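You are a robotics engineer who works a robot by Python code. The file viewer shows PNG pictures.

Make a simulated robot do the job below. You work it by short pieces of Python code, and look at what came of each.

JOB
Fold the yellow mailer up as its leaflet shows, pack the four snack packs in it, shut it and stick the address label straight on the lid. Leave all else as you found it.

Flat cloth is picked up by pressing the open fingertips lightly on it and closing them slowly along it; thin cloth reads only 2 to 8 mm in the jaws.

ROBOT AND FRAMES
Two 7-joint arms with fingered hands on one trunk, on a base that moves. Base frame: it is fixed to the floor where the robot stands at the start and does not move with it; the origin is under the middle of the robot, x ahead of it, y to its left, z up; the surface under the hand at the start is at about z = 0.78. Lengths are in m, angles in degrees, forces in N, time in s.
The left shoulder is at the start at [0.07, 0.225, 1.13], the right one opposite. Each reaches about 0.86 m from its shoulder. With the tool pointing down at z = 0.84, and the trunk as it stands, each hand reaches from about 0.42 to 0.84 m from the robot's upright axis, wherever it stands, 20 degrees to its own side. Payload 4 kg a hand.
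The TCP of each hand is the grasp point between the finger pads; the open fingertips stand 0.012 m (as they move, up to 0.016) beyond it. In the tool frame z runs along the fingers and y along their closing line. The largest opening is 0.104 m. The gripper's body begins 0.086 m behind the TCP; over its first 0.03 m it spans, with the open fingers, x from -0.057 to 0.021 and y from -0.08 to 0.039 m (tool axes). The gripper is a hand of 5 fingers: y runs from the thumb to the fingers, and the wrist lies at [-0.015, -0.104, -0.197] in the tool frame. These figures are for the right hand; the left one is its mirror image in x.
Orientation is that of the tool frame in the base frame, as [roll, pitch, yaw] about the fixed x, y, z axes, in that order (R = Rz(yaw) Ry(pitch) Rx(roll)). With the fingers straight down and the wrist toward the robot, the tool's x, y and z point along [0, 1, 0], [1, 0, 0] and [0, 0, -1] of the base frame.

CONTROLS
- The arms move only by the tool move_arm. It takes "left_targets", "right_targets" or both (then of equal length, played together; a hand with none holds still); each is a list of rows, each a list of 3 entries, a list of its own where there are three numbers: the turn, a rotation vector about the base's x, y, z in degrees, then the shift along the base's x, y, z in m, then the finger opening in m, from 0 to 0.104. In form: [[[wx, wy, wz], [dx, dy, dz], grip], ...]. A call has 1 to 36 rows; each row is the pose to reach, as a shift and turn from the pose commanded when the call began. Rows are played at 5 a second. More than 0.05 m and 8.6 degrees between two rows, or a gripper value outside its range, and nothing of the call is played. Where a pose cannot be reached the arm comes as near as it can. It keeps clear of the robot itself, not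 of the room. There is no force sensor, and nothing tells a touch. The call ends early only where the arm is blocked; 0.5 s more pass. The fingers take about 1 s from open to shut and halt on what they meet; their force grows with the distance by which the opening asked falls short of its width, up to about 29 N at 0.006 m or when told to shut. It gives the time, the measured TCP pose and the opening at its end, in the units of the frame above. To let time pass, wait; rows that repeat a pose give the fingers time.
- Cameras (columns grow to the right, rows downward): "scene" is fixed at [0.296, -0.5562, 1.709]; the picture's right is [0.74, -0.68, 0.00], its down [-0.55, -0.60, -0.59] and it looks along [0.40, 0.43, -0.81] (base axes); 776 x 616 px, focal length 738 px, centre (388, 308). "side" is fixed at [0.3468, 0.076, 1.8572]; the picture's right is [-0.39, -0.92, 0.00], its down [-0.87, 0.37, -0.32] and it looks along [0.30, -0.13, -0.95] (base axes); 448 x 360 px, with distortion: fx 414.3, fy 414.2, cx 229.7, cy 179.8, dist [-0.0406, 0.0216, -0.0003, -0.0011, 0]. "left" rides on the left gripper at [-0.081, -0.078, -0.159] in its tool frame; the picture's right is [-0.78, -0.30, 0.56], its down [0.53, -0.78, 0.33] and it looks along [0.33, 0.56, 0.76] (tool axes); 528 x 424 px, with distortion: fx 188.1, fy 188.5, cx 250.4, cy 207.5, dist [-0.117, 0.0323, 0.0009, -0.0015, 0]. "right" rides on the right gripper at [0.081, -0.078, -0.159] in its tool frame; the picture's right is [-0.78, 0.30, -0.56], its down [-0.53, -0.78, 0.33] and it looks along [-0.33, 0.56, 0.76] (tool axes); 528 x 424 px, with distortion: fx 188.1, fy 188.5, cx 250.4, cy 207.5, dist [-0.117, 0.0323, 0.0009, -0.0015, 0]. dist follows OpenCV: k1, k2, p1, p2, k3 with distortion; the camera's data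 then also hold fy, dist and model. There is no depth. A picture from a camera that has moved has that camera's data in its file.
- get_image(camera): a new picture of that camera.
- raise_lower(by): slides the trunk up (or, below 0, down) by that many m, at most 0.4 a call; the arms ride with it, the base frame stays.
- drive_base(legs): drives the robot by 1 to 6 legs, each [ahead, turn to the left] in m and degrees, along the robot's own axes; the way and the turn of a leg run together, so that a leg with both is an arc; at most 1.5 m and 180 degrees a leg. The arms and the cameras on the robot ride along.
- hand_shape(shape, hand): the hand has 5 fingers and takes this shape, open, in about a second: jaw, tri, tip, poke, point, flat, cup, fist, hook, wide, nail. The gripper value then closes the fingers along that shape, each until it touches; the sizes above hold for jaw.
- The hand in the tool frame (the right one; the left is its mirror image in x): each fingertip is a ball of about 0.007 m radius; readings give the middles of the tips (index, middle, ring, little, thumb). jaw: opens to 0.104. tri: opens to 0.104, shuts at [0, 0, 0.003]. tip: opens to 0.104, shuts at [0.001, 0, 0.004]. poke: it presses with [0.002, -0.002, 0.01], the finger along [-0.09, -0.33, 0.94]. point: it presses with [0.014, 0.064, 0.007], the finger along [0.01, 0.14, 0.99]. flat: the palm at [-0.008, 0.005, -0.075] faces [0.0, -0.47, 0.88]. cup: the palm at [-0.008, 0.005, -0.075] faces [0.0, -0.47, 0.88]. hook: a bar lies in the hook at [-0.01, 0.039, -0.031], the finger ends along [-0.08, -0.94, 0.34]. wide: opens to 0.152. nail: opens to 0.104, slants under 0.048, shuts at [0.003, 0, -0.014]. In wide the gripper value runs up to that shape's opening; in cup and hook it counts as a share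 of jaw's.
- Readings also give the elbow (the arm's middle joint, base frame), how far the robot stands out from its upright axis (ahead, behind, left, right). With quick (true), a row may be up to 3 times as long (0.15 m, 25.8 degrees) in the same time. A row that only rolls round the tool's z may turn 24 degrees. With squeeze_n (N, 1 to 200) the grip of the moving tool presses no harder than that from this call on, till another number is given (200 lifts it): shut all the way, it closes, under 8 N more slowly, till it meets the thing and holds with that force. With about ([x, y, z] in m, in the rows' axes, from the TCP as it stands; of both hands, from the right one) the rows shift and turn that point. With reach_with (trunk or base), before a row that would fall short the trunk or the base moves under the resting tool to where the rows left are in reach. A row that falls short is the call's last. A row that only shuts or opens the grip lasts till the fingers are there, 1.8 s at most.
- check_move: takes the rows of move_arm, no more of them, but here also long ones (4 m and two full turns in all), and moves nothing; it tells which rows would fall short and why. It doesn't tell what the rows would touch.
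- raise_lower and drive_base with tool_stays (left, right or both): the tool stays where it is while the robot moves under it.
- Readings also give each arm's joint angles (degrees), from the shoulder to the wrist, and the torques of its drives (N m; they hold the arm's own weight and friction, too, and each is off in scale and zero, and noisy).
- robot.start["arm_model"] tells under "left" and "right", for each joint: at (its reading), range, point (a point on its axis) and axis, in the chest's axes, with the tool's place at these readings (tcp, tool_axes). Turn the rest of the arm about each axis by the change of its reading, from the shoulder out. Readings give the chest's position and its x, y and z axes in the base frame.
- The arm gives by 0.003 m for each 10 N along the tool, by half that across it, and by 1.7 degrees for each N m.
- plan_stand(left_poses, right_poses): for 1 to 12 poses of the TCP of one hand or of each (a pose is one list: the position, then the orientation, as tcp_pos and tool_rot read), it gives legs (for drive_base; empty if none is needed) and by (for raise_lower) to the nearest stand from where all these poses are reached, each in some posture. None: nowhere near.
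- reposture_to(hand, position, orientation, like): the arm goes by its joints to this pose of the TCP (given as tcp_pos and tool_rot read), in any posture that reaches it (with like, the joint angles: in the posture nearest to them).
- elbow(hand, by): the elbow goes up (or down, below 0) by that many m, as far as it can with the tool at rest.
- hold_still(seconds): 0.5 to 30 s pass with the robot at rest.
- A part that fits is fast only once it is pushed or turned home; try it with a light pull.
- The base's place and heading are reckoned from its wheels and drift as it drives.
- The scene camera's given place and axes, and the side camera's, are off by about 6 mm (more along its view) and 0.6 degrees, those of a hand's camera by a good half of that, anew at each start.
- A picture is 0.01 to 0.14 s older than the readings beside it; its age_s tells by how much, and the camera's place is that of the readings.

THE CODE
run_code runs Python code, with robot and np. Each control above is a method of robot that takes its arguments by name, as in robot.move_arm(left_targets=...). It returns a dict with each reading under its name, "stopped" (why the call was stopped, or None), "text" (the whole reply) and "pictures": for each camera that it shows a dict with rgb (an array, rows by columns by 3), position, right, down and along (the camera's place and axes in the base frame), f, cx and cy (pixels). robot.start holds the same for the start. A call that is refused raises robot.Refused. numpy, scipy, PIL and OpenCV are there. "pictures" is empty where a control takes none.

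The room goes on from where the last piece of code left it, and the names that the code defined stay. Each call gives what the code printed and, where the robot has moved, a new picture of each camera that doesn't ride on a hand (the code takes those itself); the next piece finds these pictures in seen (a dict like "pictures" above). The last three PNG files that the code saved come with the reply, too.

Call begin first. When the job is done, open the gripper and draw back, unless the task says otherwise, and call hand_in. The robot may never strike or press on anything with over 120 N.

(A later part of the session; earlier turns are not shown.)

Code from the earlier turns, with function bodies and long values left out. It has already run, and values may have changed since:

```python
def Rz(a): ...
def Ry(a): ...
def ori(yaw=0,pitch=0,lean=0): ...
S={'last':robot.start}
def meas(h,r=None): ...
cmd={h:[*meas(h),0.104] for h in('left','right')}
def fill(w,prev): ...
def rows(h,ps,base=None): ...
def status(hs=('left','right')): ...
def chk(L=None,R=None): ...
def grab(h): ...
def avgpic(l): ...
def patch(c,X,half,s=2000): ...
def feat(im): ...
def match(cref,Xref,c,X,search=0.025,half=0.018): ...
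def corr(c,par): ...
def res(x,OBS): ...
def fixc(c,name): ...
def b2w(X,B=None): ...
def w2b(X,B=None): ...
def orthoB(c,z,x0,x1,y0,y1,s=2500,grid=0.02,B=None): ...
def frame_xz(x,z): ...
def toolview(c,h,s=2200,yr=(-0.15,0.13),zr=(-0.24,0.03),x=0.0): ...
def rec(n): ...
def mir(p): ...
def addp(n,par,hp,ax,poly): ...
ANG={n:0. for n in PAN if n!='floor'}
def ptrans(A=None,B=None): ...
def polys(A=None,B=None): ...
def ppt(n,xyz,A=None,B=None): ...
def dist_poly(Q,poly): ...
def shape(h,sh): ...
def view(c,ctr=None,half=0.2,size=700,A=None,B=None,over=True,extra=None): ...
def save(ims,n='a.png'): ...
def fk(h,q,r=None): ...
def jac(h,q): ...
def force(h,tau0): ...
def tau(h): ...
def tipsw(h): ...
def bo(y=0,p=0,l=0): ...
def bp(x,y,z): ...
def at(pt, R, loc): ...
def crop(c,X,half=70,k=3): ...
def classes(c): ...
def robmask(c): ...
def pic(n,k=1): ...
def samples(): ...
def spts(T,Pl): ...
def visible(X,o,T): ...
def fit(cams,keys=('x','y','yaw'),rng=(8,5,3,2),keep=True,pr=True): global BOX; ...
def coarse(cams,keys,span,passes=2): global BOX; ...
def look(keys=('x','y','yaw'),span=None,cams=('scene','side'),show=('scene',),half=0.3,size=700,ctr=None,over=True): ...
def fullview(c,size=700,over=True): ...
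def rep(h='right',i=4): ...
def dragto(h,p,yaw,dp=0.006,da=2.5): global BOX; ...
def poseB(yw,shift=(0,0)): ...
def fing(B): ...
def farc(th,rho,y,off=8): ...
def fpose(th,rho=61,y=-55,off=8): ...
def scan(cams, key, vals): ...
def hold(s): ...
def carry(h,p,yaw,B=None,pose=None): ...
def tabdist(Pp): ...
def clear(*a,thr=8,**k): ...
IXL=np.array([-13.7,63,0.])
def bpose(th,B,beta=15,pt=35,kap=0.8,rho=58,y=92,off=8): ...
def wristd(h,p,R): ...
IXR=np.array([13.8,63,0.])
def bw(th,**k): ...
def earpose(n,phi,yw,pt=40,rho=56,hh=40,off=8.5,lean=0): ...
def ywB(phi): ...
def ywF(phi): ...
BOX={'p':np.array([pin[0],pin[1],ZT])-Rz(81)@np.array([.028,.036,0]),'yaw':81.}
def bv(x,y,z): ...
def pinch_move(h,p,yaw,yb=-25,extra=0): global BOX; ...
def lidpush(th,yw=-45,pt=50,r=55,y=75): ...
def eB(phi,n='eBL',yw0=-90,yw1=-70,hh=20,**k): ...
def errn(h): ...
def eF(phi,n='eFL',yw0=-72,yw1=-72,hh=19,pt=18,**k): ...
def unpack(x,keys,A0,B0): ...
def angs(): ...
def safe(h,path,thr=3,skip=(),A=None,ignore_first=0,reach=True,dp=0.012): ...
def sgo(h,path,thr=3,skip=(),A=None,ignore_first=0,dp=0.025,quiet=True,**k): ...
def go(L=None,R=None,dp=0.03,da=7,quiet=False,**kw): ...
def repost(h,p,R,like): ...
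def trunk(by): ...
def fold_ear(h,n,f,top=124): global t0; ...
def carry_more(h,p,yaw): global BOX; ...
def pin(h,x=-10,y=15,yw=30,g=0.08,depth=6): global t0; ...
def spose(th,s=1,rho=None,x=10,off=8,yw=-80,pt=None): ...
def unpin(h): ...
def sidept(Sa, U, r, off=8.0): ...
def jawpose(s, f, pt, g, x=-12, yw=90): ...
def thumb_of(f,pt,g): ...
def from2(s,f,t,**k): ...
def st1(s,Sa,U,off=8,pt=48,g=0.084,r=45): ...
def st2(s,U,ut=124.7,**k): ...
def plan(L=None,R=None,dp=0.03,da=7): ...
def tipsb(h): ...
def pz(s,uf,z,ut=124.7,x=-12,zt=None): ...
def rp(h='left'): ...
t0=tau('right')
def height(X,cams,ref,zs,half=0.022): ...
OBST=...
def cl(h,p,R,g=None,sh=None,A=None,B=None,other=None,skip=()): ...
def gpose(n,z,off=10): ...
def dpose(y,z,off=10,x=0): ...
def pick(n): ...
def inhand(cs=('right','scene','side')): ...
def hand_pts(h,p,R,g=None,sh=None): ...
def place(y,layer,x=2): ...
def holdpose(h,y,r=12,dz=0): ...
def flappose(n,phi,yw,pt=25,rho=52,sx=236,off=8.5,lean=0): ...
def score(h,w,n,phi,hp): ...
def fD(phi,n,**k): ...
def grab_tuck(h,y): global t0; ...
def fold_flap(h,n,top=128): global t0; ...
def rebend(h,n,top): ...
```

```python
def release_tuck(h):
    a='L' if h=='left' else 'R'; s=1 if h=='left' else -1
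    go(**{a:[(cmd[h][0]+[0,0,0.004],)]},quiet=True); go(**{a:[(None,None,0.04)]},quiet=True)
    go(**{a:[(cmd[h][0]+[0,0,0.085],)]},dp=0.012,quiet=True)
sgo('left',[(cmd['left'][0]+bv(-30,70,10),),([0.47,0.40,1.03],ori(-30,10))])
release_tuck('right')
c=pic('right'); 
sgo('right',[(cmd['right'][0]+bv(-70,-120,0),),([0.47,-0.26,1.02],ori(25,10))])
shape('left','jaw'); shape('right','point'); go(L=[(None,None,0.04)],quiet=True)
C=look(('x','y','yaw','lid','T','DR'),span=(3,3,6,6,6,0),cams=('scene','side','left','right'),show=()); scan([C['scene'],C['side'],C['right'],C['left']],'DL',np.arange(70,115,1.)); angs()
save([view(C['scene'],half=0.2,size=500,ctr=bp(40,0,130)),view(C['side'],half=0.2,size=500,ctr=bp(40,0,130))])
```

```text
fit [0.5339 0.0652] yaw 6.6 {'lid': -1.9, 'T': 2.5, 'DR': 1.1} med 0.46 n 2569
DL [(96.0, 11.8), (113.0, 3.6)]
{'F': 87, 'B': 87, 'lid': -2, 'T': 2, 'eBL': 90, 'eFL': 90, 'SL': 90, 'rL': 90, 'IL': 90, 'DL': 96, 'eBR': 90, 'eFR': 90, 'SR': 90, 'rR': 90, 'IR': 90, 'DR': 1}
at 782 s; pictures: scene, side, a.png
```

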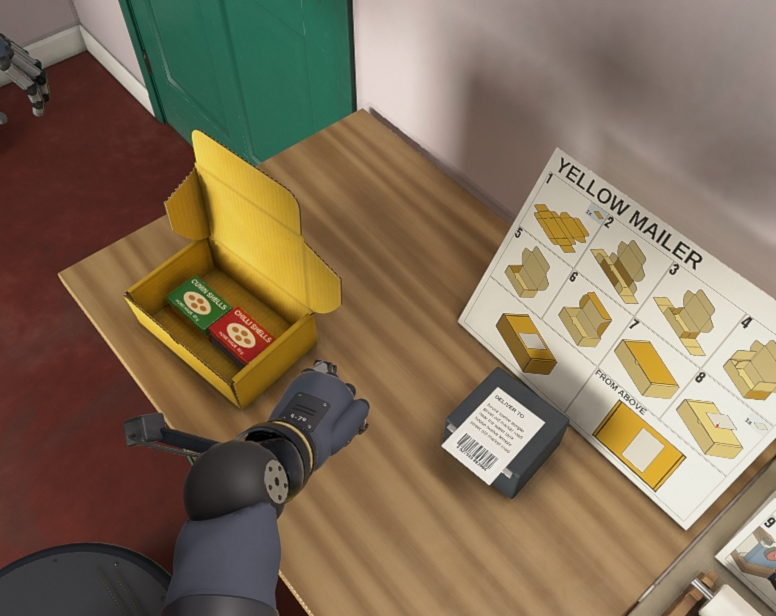

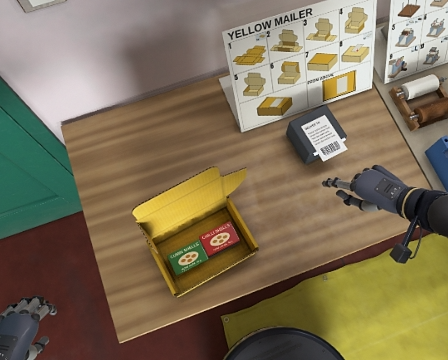

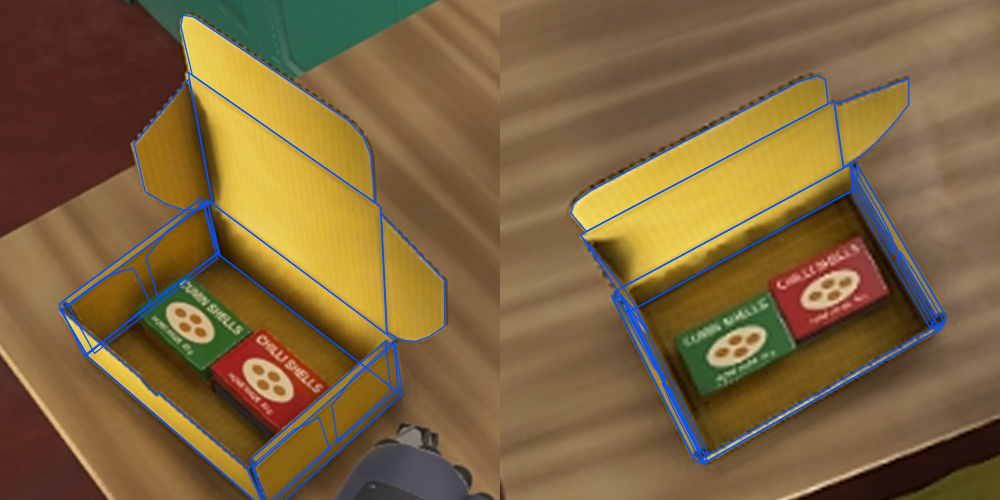

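```python
OBST['packs']=(bp(-2,0,21),[0.029,0.091,0.021],BOX['yaw'])
grab_tuck('left',-55)
C=look(('x','y','yaw','lid','T','DR'),span=(3,3,8,6,6,0),cams=('scene','side','right'),show=())
fold_flap('right','DR',top=132)
```

```text
left p [0.6319 0.0213 1.0896] err mm [0.2 0.2 0.9] rot err [-0.1  0.1 -0.1] gap 0.0399 q [ 73  12 -55  86  37 -97  49]
left p [0.6248 0.0205 1.0078] err mm [0.1 0.2 3.1] rot err [-0.1 -0.2 -0.1] gap 0.0 q [ 64  14 -58  88  32 -90  52]
[ 2.3002 -0.6335  5.8425] [[-0.0071, 0.0077, 0.0047], [0.0112, 0.0047, 0.0031], [0.027, 0.0024, 0.0005], [0.0424, 0.0049, -0.0116], [-0.0005, -0.0049, 0.0024]]
fit [0.5348 0.0647] yaw 6.1 {'lid': -1.3, 'T': 4.2, 'DR': 2.5} med 0.40 n 1606
10 1.9; 25 1.0; 45 1.2; fit [0.535  0.0646] yaw 6.0 {'lid': -0.3, 'DR': 42.2} med 0.65 n 1620
60 1.9; 75 0.9; 90 2.3; 105 2.9; 118 2.9; 132 2.0; fit [0.5357 0.0648] yaw 6.1 {'lid': -0.6, 'DR': 131.0} med 0.63 n 1473
fit [0.5355 0.0649] yaw 5.9 {'lid': -0.3, 'DR': 89.8} med 0.61 n 1614
at 811 s; pictures: scene, side, a.png
```

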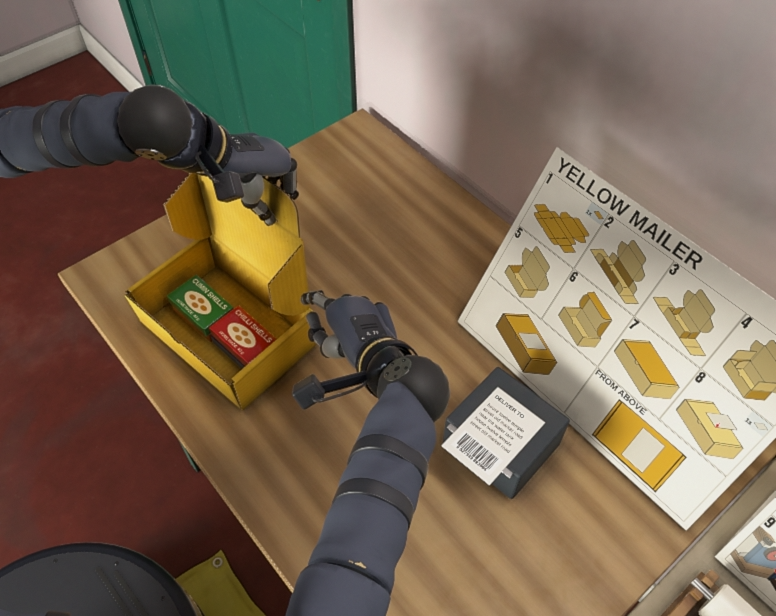

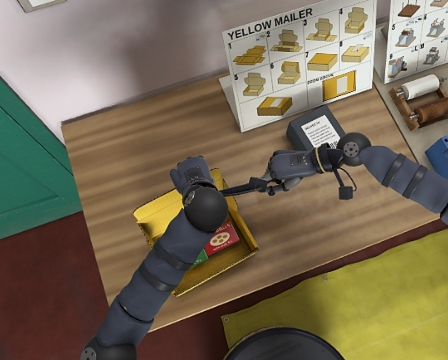

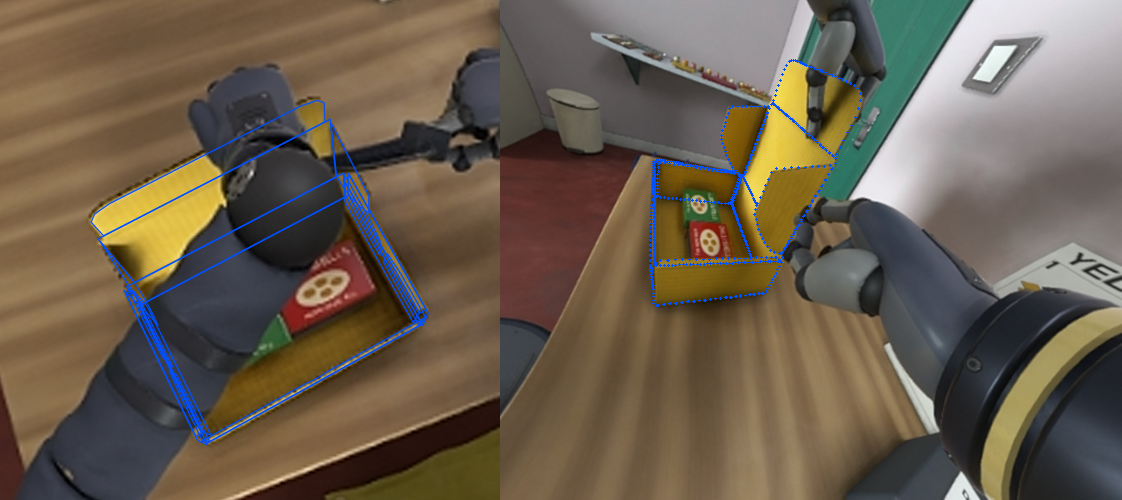

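```python
sgo('right',[(cmd['right'][0]+bv(-30,-70,10),),([0.47,-0.26,1.05],ori(25,10))])
def backstop(yw,pt,ln,y=95,z=40,B=None,gap=8.5):
    B=B or BOX; R=ori(B['yaw']+yw,pt,ln); return (at(b2w(np.array([76.5+gap,y,z])/1000,B),R,IXL),R)
for byaw in(BOX['yaw'],25.,35.):
    Bq={'p':BOX['p'].copy(),'yaw':byaw}; res_=[]
    for yw in(-105,-90,-75,-60,-45):
      for pt in(0,15,30):
        for ln in(-45,-30,-15,0):
          for y in(60,95):
            w=backstop(yw,pt,ln,y,B=Bq); d=wristd('left',*w)
            if d>0.6: continue
            c=cl('left',*w,sh='point',A={'lid':0,'T':65},B=Bq,skip=[('B','ix2'),('B','ix1'),('lid','ix2')]); c.pop('packs'); k=min(c,key=lambda k:c[k][1])
            if c[k][1]>3: res_.append((y,round(float(d),3),yw,pt,ln,k,c[k]))
    print(byaw,sorted(res_)[:4],[r for r in sorted(res_) if r[0]==95][:3])
```

```text
5.872230203525455 [] []
25.0 [(60, 0.59, -105, 15, 0, 'B', ('th2', 4.4)), (95, 0.56, -105, 0, 0, 'B', ('ix0', 4.0)), (95, 0.571, -90, 0, -15, 'SL', ('th2', 6.8)), (95, 0.573, -60, 0, -45, 'SL', ('th2', 6.0))] [(95, 0.56, -105, 0, 0, 'B', ('ix0', 4.0)), (95, 0.571, -90, 0, -15, 'SL', ('th2', 6.8)), (95, 0.573, -60, 0, -45, 'SL', ('th2', 6.0))]
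35.0 [(60, 0.545, -105, 15, 0, 'B', ('th2', 4.4)), (60, 0.576, -105, 30, 0, 'B', ('th2', 5.6)), (60, 0.578, -105, 0, -15, 'B', ('th2', 8.9)), (60, 0.581, -75, 0, -45, 'B', ('th2', 4.7))] [(95, 0.516, -105, 0, 0, 'B', ('ix0', 4.0)), (95, 0.524, -60, 0, -45, 'SL', ('th2', 6.0)), (95, 0.525, -90, 0, -15, 'SL', ('th2', 6.8))]
at 813 s; pictures: scene, side
```

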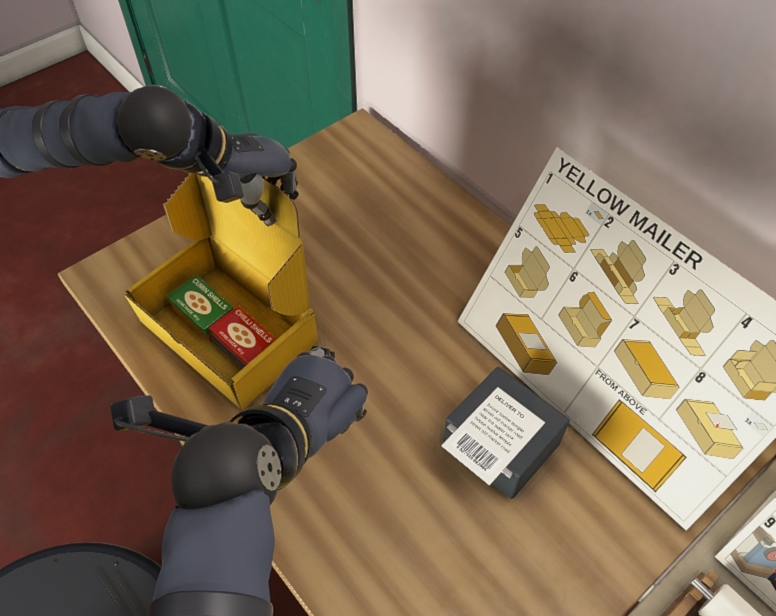

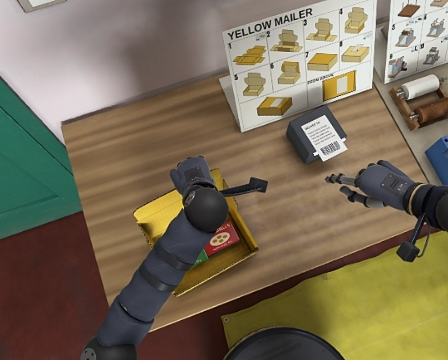

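```python
release_tuck('left'); sgo('left',[(cmd['left'][0]+bv(-70,150,0),),([0.45,0.40,1.03],ori(-30,10))])
shape('left','point'); shape('right','jaw'); go(R=[(None,None,0.035)],quiet=True)
C=look(('x','y','yaw','lid','T','DR','DL'),span=(3,3,6,6,6,0,0),cams=('scene','side','left','right'),show=()); angs()
OBST.pop('packs')
sgo('right',[(bp(-90,-60,150),bo(5,0))])
pinch_move('right',(0.555,0.075),35,yb=-20)
if BOX['yaw']<31: carry_more('right',(0.555,0.075),35)
```

```text
fit [0.5348 0.0657] yaw 6.3 {'lid': -1.2, 'T': 3.8, 'DR': 90.9, 'DL': 96.9} med 0.52 n 2601
{'F': 87, 'B': 87, 'lid': -1, 'T': 4, 'eBL': 90, 'eFL': 90, 'SL': 90, 'rL': 90, 'IL': 90, 'DL': 97, 'eBR': 90, 'eFR': 90, 'SR': 90, 'rR': 90, 'IR': 90, 'DR': 91}
fit [0.5693 0.0649] yaw 22.2 {} med 0.56 n 1222
fit [0.5615 0.0696] yaw 28.7 {} med 0.52 n 1220
at 839 s; pictures: scene, side
```

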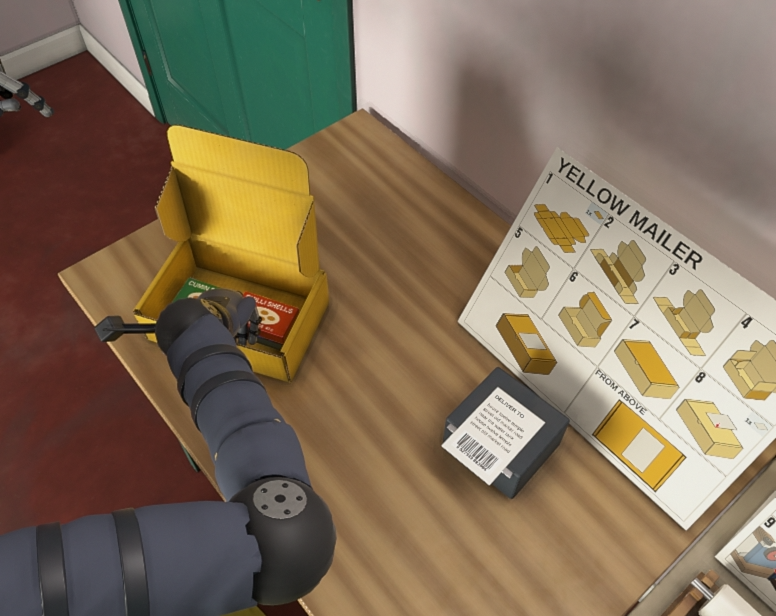

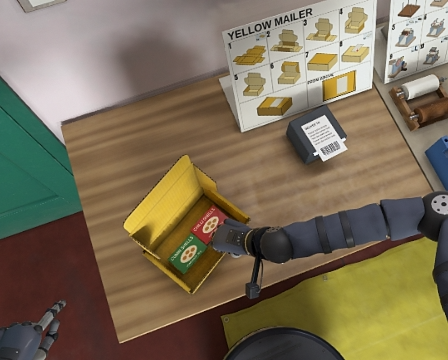

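```python
carry_more('right',(0.545,0.078),38)
go(R=[(None,None,0.03)],quiet=True); go(R=[(cmd['right'][0]+[0,0,0.06],),(cmd['right'][0]+bv(-60,-90,130),bo(10,10))],dp=0.02,quiet=True)
shape('right','point')
C=look(('x','y','yaw','lid','T','F','DR','DL'),span=(3,3,6,6,6,0,0,0),cams=('scene','side','left','right'),show=()); angs()
OBST['packs']=(bp(-2,0,21),[0.029,0.091,0.021],BOX['yaw'])
def brace(r,y=15,yw=-35,pt=50,off=8.5):
    R=bo(yw,pt); return (at(ppt('lid',np.array([146.5+r,y,off])/1000),R,IXL),R)
def tuckpose(T,lid=None,r=54,y=-25,yw=35,pt=5,off=8.5,B_=None):
    A={'T':T}; 
    if lid is not None: A['lid']=lid
    if B_ is not None: A['B']=B_
    R=bo(yw,pt); return (at(ppt('T',np.array([290.5+r,y,-off])/1000,A),R,IXR),R)
def br_r(T): return np.interp(T,[55,95],[124,82])
for T in(-15,0,30,55,80,105):
    b=brace(br_r(T)); t=tuckpose(T)
    print(T,'%.2f %.2f'%(wristd('left',*b),wristd('right',*t)),clear('left',*b,A={'T':max(T,0)},other=t,skip=[('lid','ix2')]),'|',clear('right',*t,A={'T':max(T,0)},other=b,skip=[('T','ix2')]))
print(chk(L=[brace(br_r(T)) for T in(0,55,105)],R=[tuckpose(T) for T in(-15,55,105)])[:200])
print(wristd('left',*backstop(-105,20,0,50)),clear('left',*backstop(-105,20,0,50),skip=[('B','ix2')]))
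```

```text
fit [0.5448 0.077 ] yaw 38.0 {} med 0.51 n 1211
fit [0.5448 0.0769] yaw 38.1 {'lid': -1.3, 'T': 1.8, 'F': 86.2, 'DR': 89.8, 'DL': 95.3} med 0.47 n 2333
{'F': 86, 'B': 87, 'lid': -1, 'T': 2, 'eBL': 90, 'eFL': 90, 'SL': 90, 'rL': 90, 'IL': 90, 'DL': 95, 'eBR': 90, 'eFR': 90, 'SR': 90, 'rR': 90, 'IR': 90, 'DR': 90}
-15 0.38 0.58 DL:ri2=-8 | T:mi1=-2
0 0.38 0.57 DL:ri2=-8 | T:ix1=-7
30 0.38 0.54 DL:ri2=-8 | T:ix1=1
55 0.38 0.52 DL:ri2=-8 | T:ix1=6
80 0.39 0.51 DL:li0=-9 | 
105 0.40 0.51 T:mi0=6 DL:li0=-9 | 
every row is in reach
left fingertips at the last pose, as now bent (base frame): [[0.595, 0.136, 0.936], [0.504, 0.155, 0.92], [0.498, 0.169, 0.92], [0.494, 0.181, 0.923], [0.554, 0.129, 0.929]]
righ
0.5540082679266307 B:ix1=3 lid:ix0=8
at 846 s; pictures: scene, side
```

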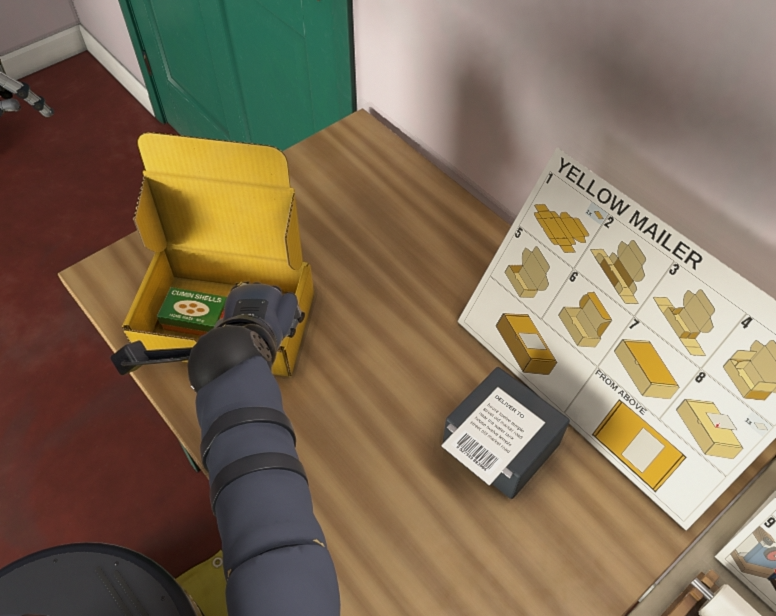

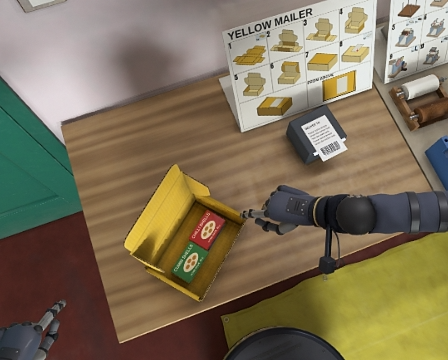

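```python
def bpz(T,off=8.5): return brace(br_r(T),y=-12,yw=-22,off=off)
def tpz(T): return tuckpose(T,y=-35,yw=np.interp(T,[0,60],[55,40]),pt=np.interp(T,[0,60],[-12,5]),r=np.interp(T,[0,100],[56,52]))
for T in(-15,0,30,55,80,105):
    b=bpz(T); t=tpz(T)
    print(T,'%.2f %.2f'%(wristd('left',*b),wristd('right',*t)),clear('left',*b,A={'T':max(T,0)},other=t,skip=[('lid','ix2')]),'|',clear('right',*t,A={'T':max(T,0)},other=b,skip=[('T','ix2')]))
tx=chk(L=[bpz(T) for T in(0,55,105)],R=[tpz(T) for T in(-15,55,105)]); print(tx[:200].split('\n')[0])
if tx.startswith('every'):
    t=tpz(-15); sgo('right',[(t[0]+bv(-90,-40,45),t[1]),(t[0]+[0,0,0.04],t[1]),t],thr=1)
    sgo('left',[bpz(0,130),bpz(0,30)]); sgo('left',[bpz(0,8.5)],dp=0.005,skip=[('lid','ix2')])
    for T in(5,20,35,50):
        go(L=[bpz(T)],R=[tpz(T)],dp=0.004,da=4,quiet=True); print(T,round(errn('left'),1),round(errn('right'),1),end='; ')
    ANG['T']=48; C=look(('x','y','yaw','lid','T'),span=(4,4,6,6,20),cams=('scene','side','left','right'),show=('left',),size=480)
```

```text
-15 0.41 0.66  | T:th2=6
0 0.41 0.65  | T:ix1=-2
30 0.41 0.59  | T:ix1=3
55 0.41 0.55  | T:ix1=6
80 0.43 0.53  | 
105 0.44 0.53  | 
right hand would fall short: row 1 (row 1: the arm is stretched; short by 0.016 m and 3.0 degrees; another posture of the arm reaches the last pose; with reach_with the robot looks for a place from wh
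at 846 s; pictures: scene, side
```

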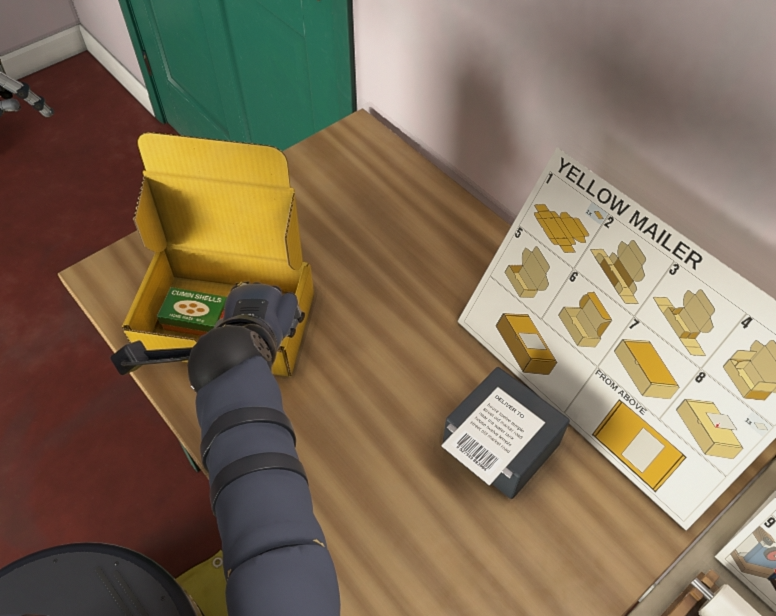

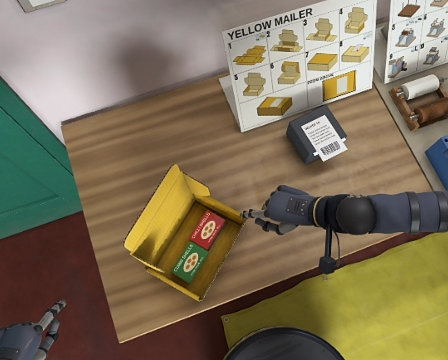

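```python
def tpz(T): return tuckpose(T,y=-35,yw=np.interp(T,[0,60],[22,35]),pt=np.interp(T,[0,60],[-10,5]),r=np.interp(T,[0,100],[58,52]))
for T in(-16,0,30,55,105):
    b=bpz(T); t=tpz(T); print(T,'%.2f'%wristd('right',*t),clear('right',*t,A={'T':max(T,0)},other=b,skip=[('T','ix2')]))
tx=chk(L=[bpz(T) for T in(0,55,105)],R=[tpz(T) for T in(-16,55,105)]); print(tx[:200].split('\n')[0])
if tx.startswith('every'):
    t=tpz(-16); sgo('right',[(t[0]+bv(-100,-40,45),t[1]),(t[0]+[0,0,0.04],t[1]),t],thr=0)
    sgo('left',[bpz(0,130),bpz(0,30)]); sgo('left',[bpz(0,8.5)],dp=0.005,skip=[('lid','ix2')])
    for T in(5,20,35,50):
        go(L=[bpz(T)],R=[tpz(T)],dp=0.004,da=4,quiet=True); print(T,round(errn('left'),1),round(errn('right'),1),end='; ')
    ANG['T']=48; C=look(('x','y','yaw','lid','T'),span=(4,4,6,6,20),cams=('scene','side','left','right'),show=('left',),size=480)
```

```text
-16 0.59 T:th2=7
0 0.58 T:ix1=-3
30 0.54 T:ix1=2
55 0.52 T:ix1=6
105 0.51 
every row is in reach
5 1.4 2.4; 20 2.1 0.8; 35 2.9 1.2; 50 0.8 2.1; fit [0.5503 0.0903] yaw 28.7 {'lid': 5.0, 'T': 32.9} med 0.63 n 941
at 861 s; pictures: scene, side, a.png
```

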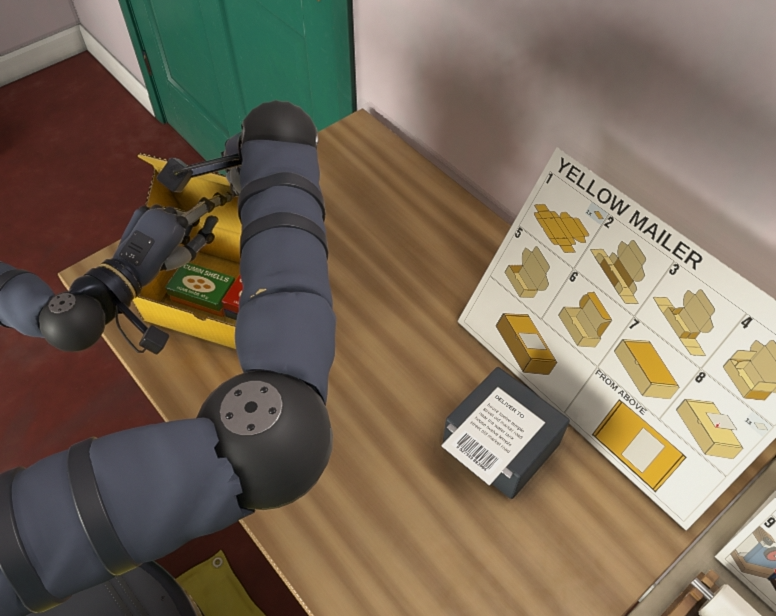

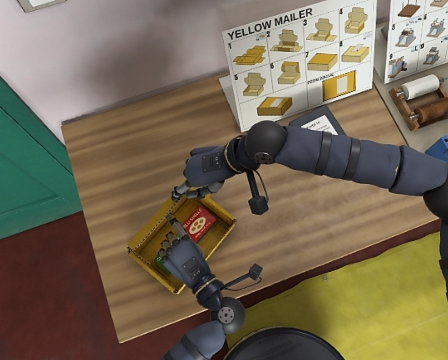

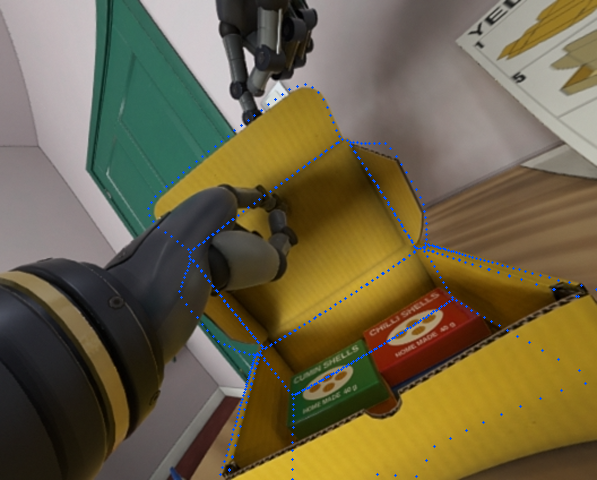

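```python
cams=[C[k] for k in('scene','side','left','right')]
fit(cams,('x','y','yaw','lid','T','B'),rng=(12,8,6,4,3,2)); angs()
print(clear('left',*meas('left'),thr=10),'|',clear('right',*meas('right'),thr=10)); print(w2b(tipsw('left')[0])*1000,w2b(tipsw('right')[0])*1000)
save([view(C['scene'],half=0.2,size=480,ctr=bp(0,0,100)),view(C['side'],half=0.2,size=480,ctr=bp(0,0,100))]); save([fullview(C['left'],480),fullview(C['right'],480)],'b.png')
```

```text
fit [0.5729 0.1023] yaw 28.4 {'lid': -10.3, 'T': 37.2, 'B': 103.5} med 0.67 n 1391
{'F': 86, 'B': 104, 'lid': -10, 'T': 37, 'eBL': 90, 'eFL': 90, 'SL': 90, 'rL': 90, 'IL': 90, 'DL': 95, 'eBR': 90, 'eFR': 90, 'SR': 90, 'rR': 90, 'IR': 90, 'DR': 90}
lid:ix2=-0 | T:ix2=5
[ 41.3472  -6.8884 197.0229] [ 24.5158 -35.027  263.8576]
at 861 s; pictures: a.png, b.png
```

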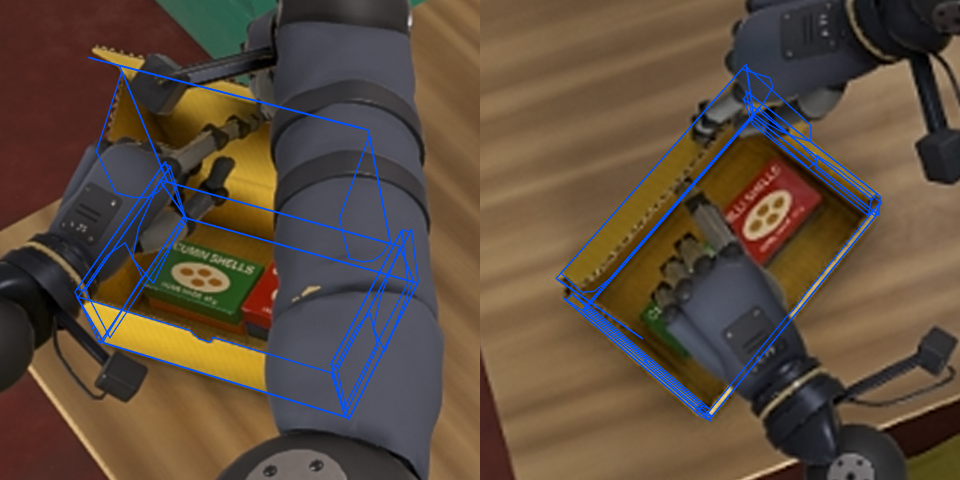

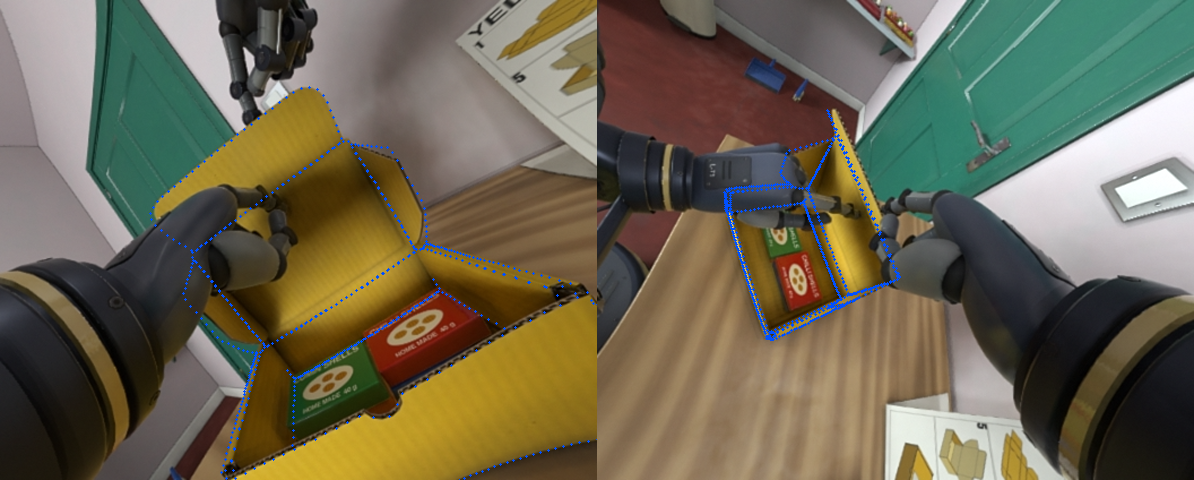

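```python
ANG.update(B=91,lid=8,T=33)
fit(cams,('x','y','yaw','lid','T'),rng=(8,6,4,3,2)); print(clear('left',*meas('left'),thr=10),'|',clear('right',*meas('right'),thr=10))
def flatc(n,X): R,t=ptrans()[n]; return (X-t)@R*1000
print(flatc('lid',tipsw('left')[0]),flatc('T',tipsw('right')[0]))
save([fullview(C['left'],420),fullview(C['right'],420)],'b.png')
```

```text
fit [0.5732 0.1019] yaw 28.3 {'lid': 8.7, 'T': 32.2} med 0.58 n 1364
lid:ix2=1 | T:ix2=7
[273.2724  -6.3962  10.1364] [342.2676 -34.55   -14.4278]
at 861 s; pictures: b.png
```

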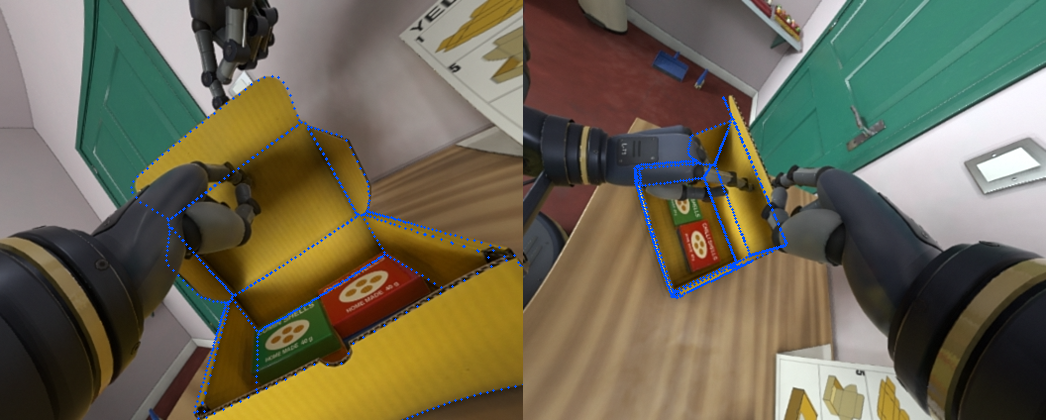

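```python
def br_r(T): return np.interp(T,[50,70,100],[126,112,76])
def bpz(T,off=9.5): return brace(br_r(T),y=-6,yw=-18,off=off,pt=np.interp(T,[50,100],[50,58]))
def tpz(T): return tuckpose(T,y=np.interp(T,[30,50],[-30,-10]),yw=np.interp(T,[0,60],[30,40]),pt=np.interp(T,[0,60,100],[-10,5,10]),r=np.interp(T,[30,100],[53,52]),off=10)
def refit(keys=('x','y','yaw','lid','T'),rng=(8,6,4,3,2)):
    C={k:pic(k) for k in('scene','side','left','right')}; S['C']=C; fit(list(C.values()),keys,rng=rng); return C
for T in(45,60,80,103): print(T,clear('left',*bpz(T),A={'T':T},other=tpz(T),skip=[('lid','ix2')]),'|',clear('right',*tpz(T),A={'T':T},other=bpz(T),skip=[('T','ix2')]))
for T in(42,55,68):
    go(L=[bpz(T)],R=[tpz(T)],dp=0.004,da=4,quiet=True); ANG['T']=T-4; C=refit(); print(flatc('lid',tipsw('left')[0]),flatc('T',tipsw('right')[0]))
    if ANG['lid']>20 or flatc('T',tipsw('right')[0])[0]>352: break
save([fullview(C['left'],420),fullview(C['right'],420)],'b.png')
```

```text
45  | 
60  | 
80  | 
103  | 
fit [0.584  0.1204] yaw 14.7 {'lid': 14.9, 'T': 27.3} med 0.46 n 1398
[275.359  -10.3968  11.4059] [343.311  -31.5777  -8.8189]
fit [0.6073 0.1355] yaw -2.1 {'lid': 24.9, 'T': 29.7} med 0.51 n 1483
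[277.5952 -11.3291  10.6761] [346.3043 -29.9187  -8.0442]
at 865 s; pictures: scene, side, b.png
```

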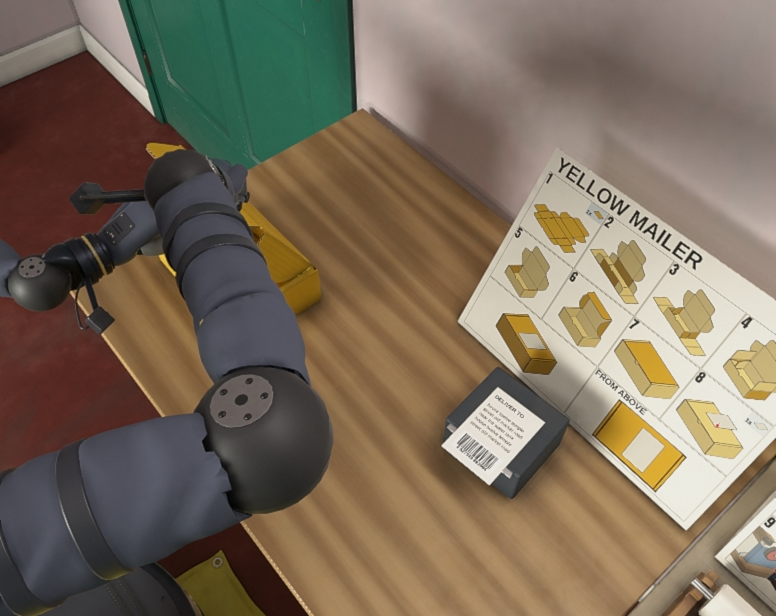

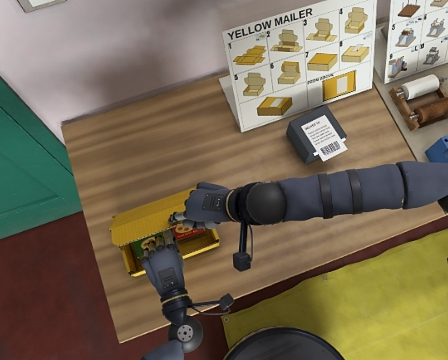

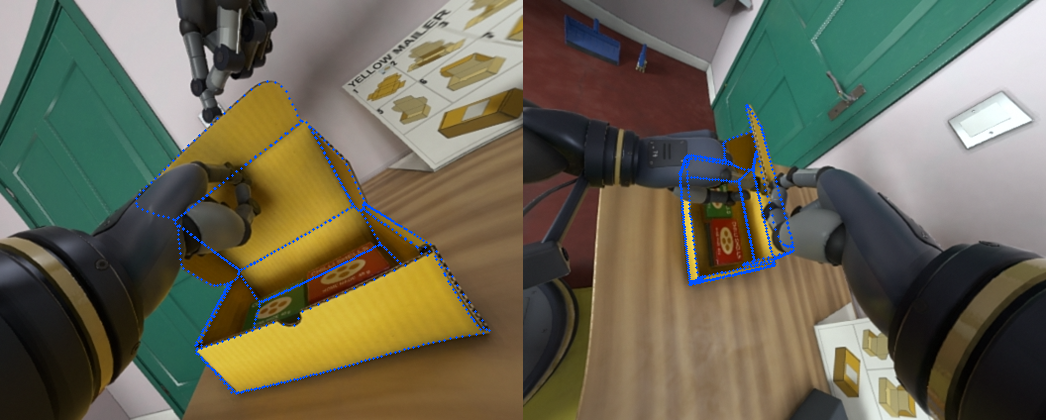

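```python
pl,pr=cmd['left'][0].copy(),cmd['right'][0].copy()
go(R=[(pr+bv(15,0,22),),(pr+bv(45,0,35),),(pr+bv(75,0,38),),(pr+bv(90,0,60),)],dp=0.005,quiet=True)
go(L=[(pl+bv(-70,10,0),),(pl+bv(-120,120,30),)],R=[(cmd['right'][0],),(cmd['right'][0]+bv(-60,-150,20),)],dp=0.02,quiet=True)
go(L=[([0.45,0.42,1.02],ori(-30,15))],R=[([0.47,-0.2,1.05],ori(20,10))],quiet=True)
ANG.update(B=88,lid=3,T=5)
C=look(('x','y','yaw','lid','T','F','DL','DR'),span=(6,6,8,12,15,0,0,0),cams=('scene','side','left','right'),show=('scene',),half=0.22,size=500,ctr=bp(0,0,100)); angs()
```

```text
fit [0.6074 0.1368] yaw -2.2 {'lid': 14.5, 'T': 11.1, 'F': 86.5, 'DL': 98.8, 'DR': 90.3} med 0.50 n 2512
{'F': 87, 'B': 88, 'lid': 15, 'T': 11, 'eBL': 90, 'eFL': 90, 'SL': 90, 'rL': 90, 'IL': 90, 'DL': 99, 'eBR': 90, 'eFR': 90, 'SR': 90, 'rR': 90, 'IR': 90, 'DR': 90}
at 876 s; pictures: scene, side, a.png
```

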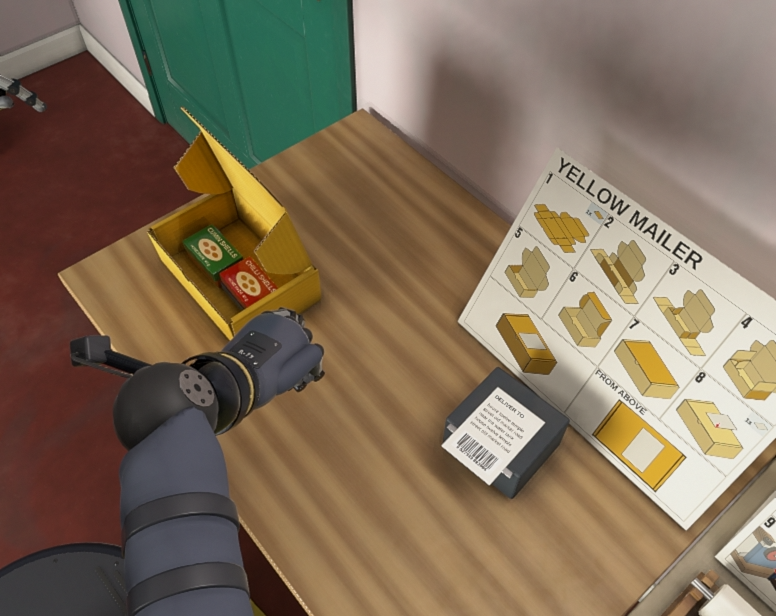

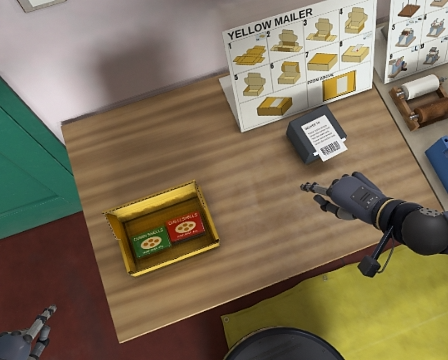

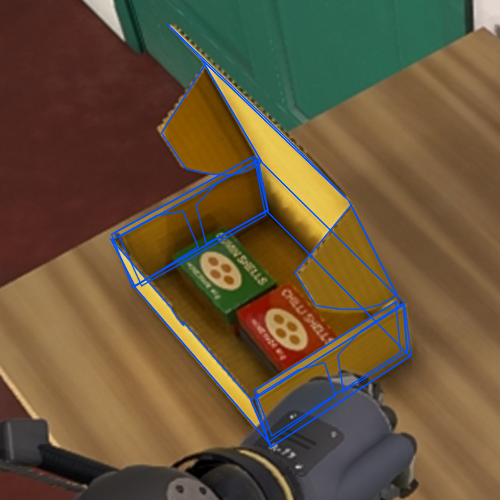

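```python
OBST.pop('packs'); shape('right','jaw'); go(R=[(None,None,0.035)],quiet=True)
sgo('right',[(bp(-110,-60,160),bo(5,0))])
pinch_move('right',(0.545,0.078),38,yb=-20)
for i in range(2):
    if BOX['yaw']<35: carry_more('right',(0.545,0.078),40)
go(R=[(None,None,0.03)],quiet=True); go(R=[(cmd['right'][0]+[0,0,0.06],),(cmd['right'][0]+bv(-70,-90,130),bo(10,10))],dp=0.02,quiet=True)
C=look(('x','y','yaw','lid','T','F','DR','DL'),span=(3,3,6,6,6,0,0,0),cams=('scene','side','left','right'),show=()); angs()
OBST['packs']=(bp(-2,0,21),[0.029,0.091,0.021],BOX['yaw'])
def tpinch(T,lid,r=54,y=25,adv=0,yw=8):
    A={'T':T,'lid':lid}; tilt=ANG['B']-90+lid+T
    R=Rz(BOX['yaw'])@Ry(-(tilt+adv))@ori(yw,0); P=ppt('T',np.array([290.5+r,y,0])/1000,A); return (at(P,R,[0,-1.5,3]),R)
bs=backstop(-105,20,0,50)
for T,lid,adv in((11,14,0),(30,8,0),(60,4,-3),(85,3,-6),(106,3,-10)):
    w=tpinch(T,lid,adv=adv); print(T,'%.2f'%wristd('right',*w),clear('right',*w,g=0,A={'T':T,'lid':lid},other=bs,skip=[('T','')],thr=15))
print(chk(R=[tpinch(*a[:2],adv=a[2]) for a in((11,14,0),(30,8,0),(60,4,-3),(85,3,-6),(106,3,-10))])[:200].split('\n')[0])
```

```text
fit [0.5591 0.0708] yaw 26.7 {} med 0.54 n 1146
fit [0.5551 0.0703] yaw 31.8 {} med 0.52 n 1098
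fit [0.5429 0.0809] yaw 41.6 {} med 0.52 n 1096
fit [0.541  0.0794] yaw 42.2 {'lid': 12.8, 'T': 12.0, 'F': 87.1, 'DR': 89.3, 'DL': 94.9} med 0.52 n 2265
{'F': 87, 'B': 88, 'lid': 13, 'T': 12, 'eBL': 90, 'eFL': 90, 'SL': 90, 'rL': 90, 'IL': 90, 'DL': 95, 'eBR': 90, 'eFR': 90, 'SR': 90, 'rR': 90, 'IR': 90, 'DR': 89}
11 0.42 
30 0.40 
60 0.41 
85 0.47 
106 0.54 
every row is in reach
at 896 s; pictures: scene, side
```

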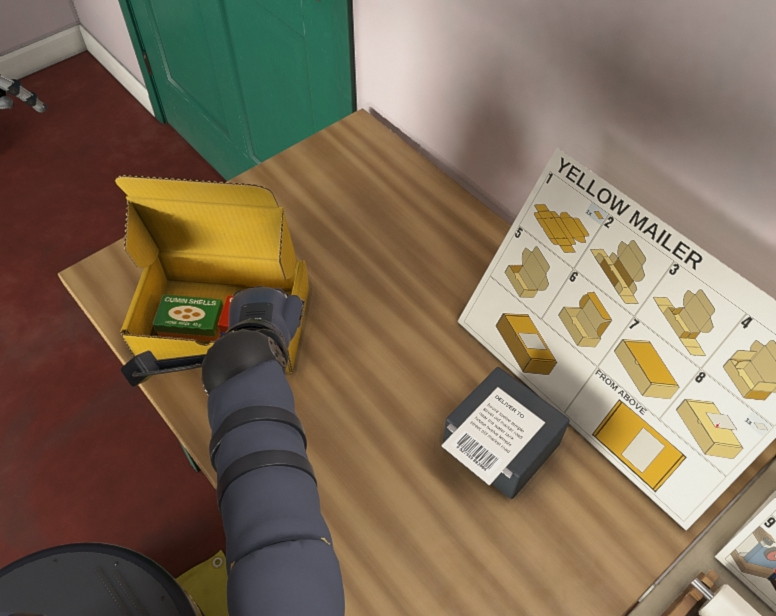

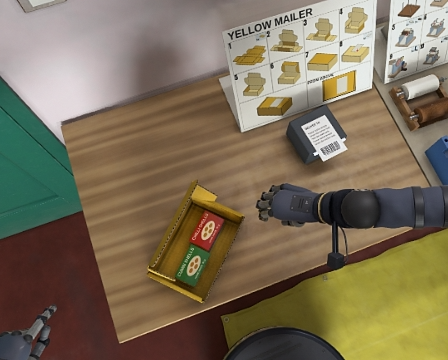

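```python
C={n:pic(n,1) for n in('scene','side','left','right')}
save([fullview(C['scene'],776,False),fullview(C['side'],776,False)],'a.png')
save([fullview(C['left'],700,True),fullview(C['right'],700,True)],'b.png')
```

```text
at 896 s; pictures: a.png, b.png
```

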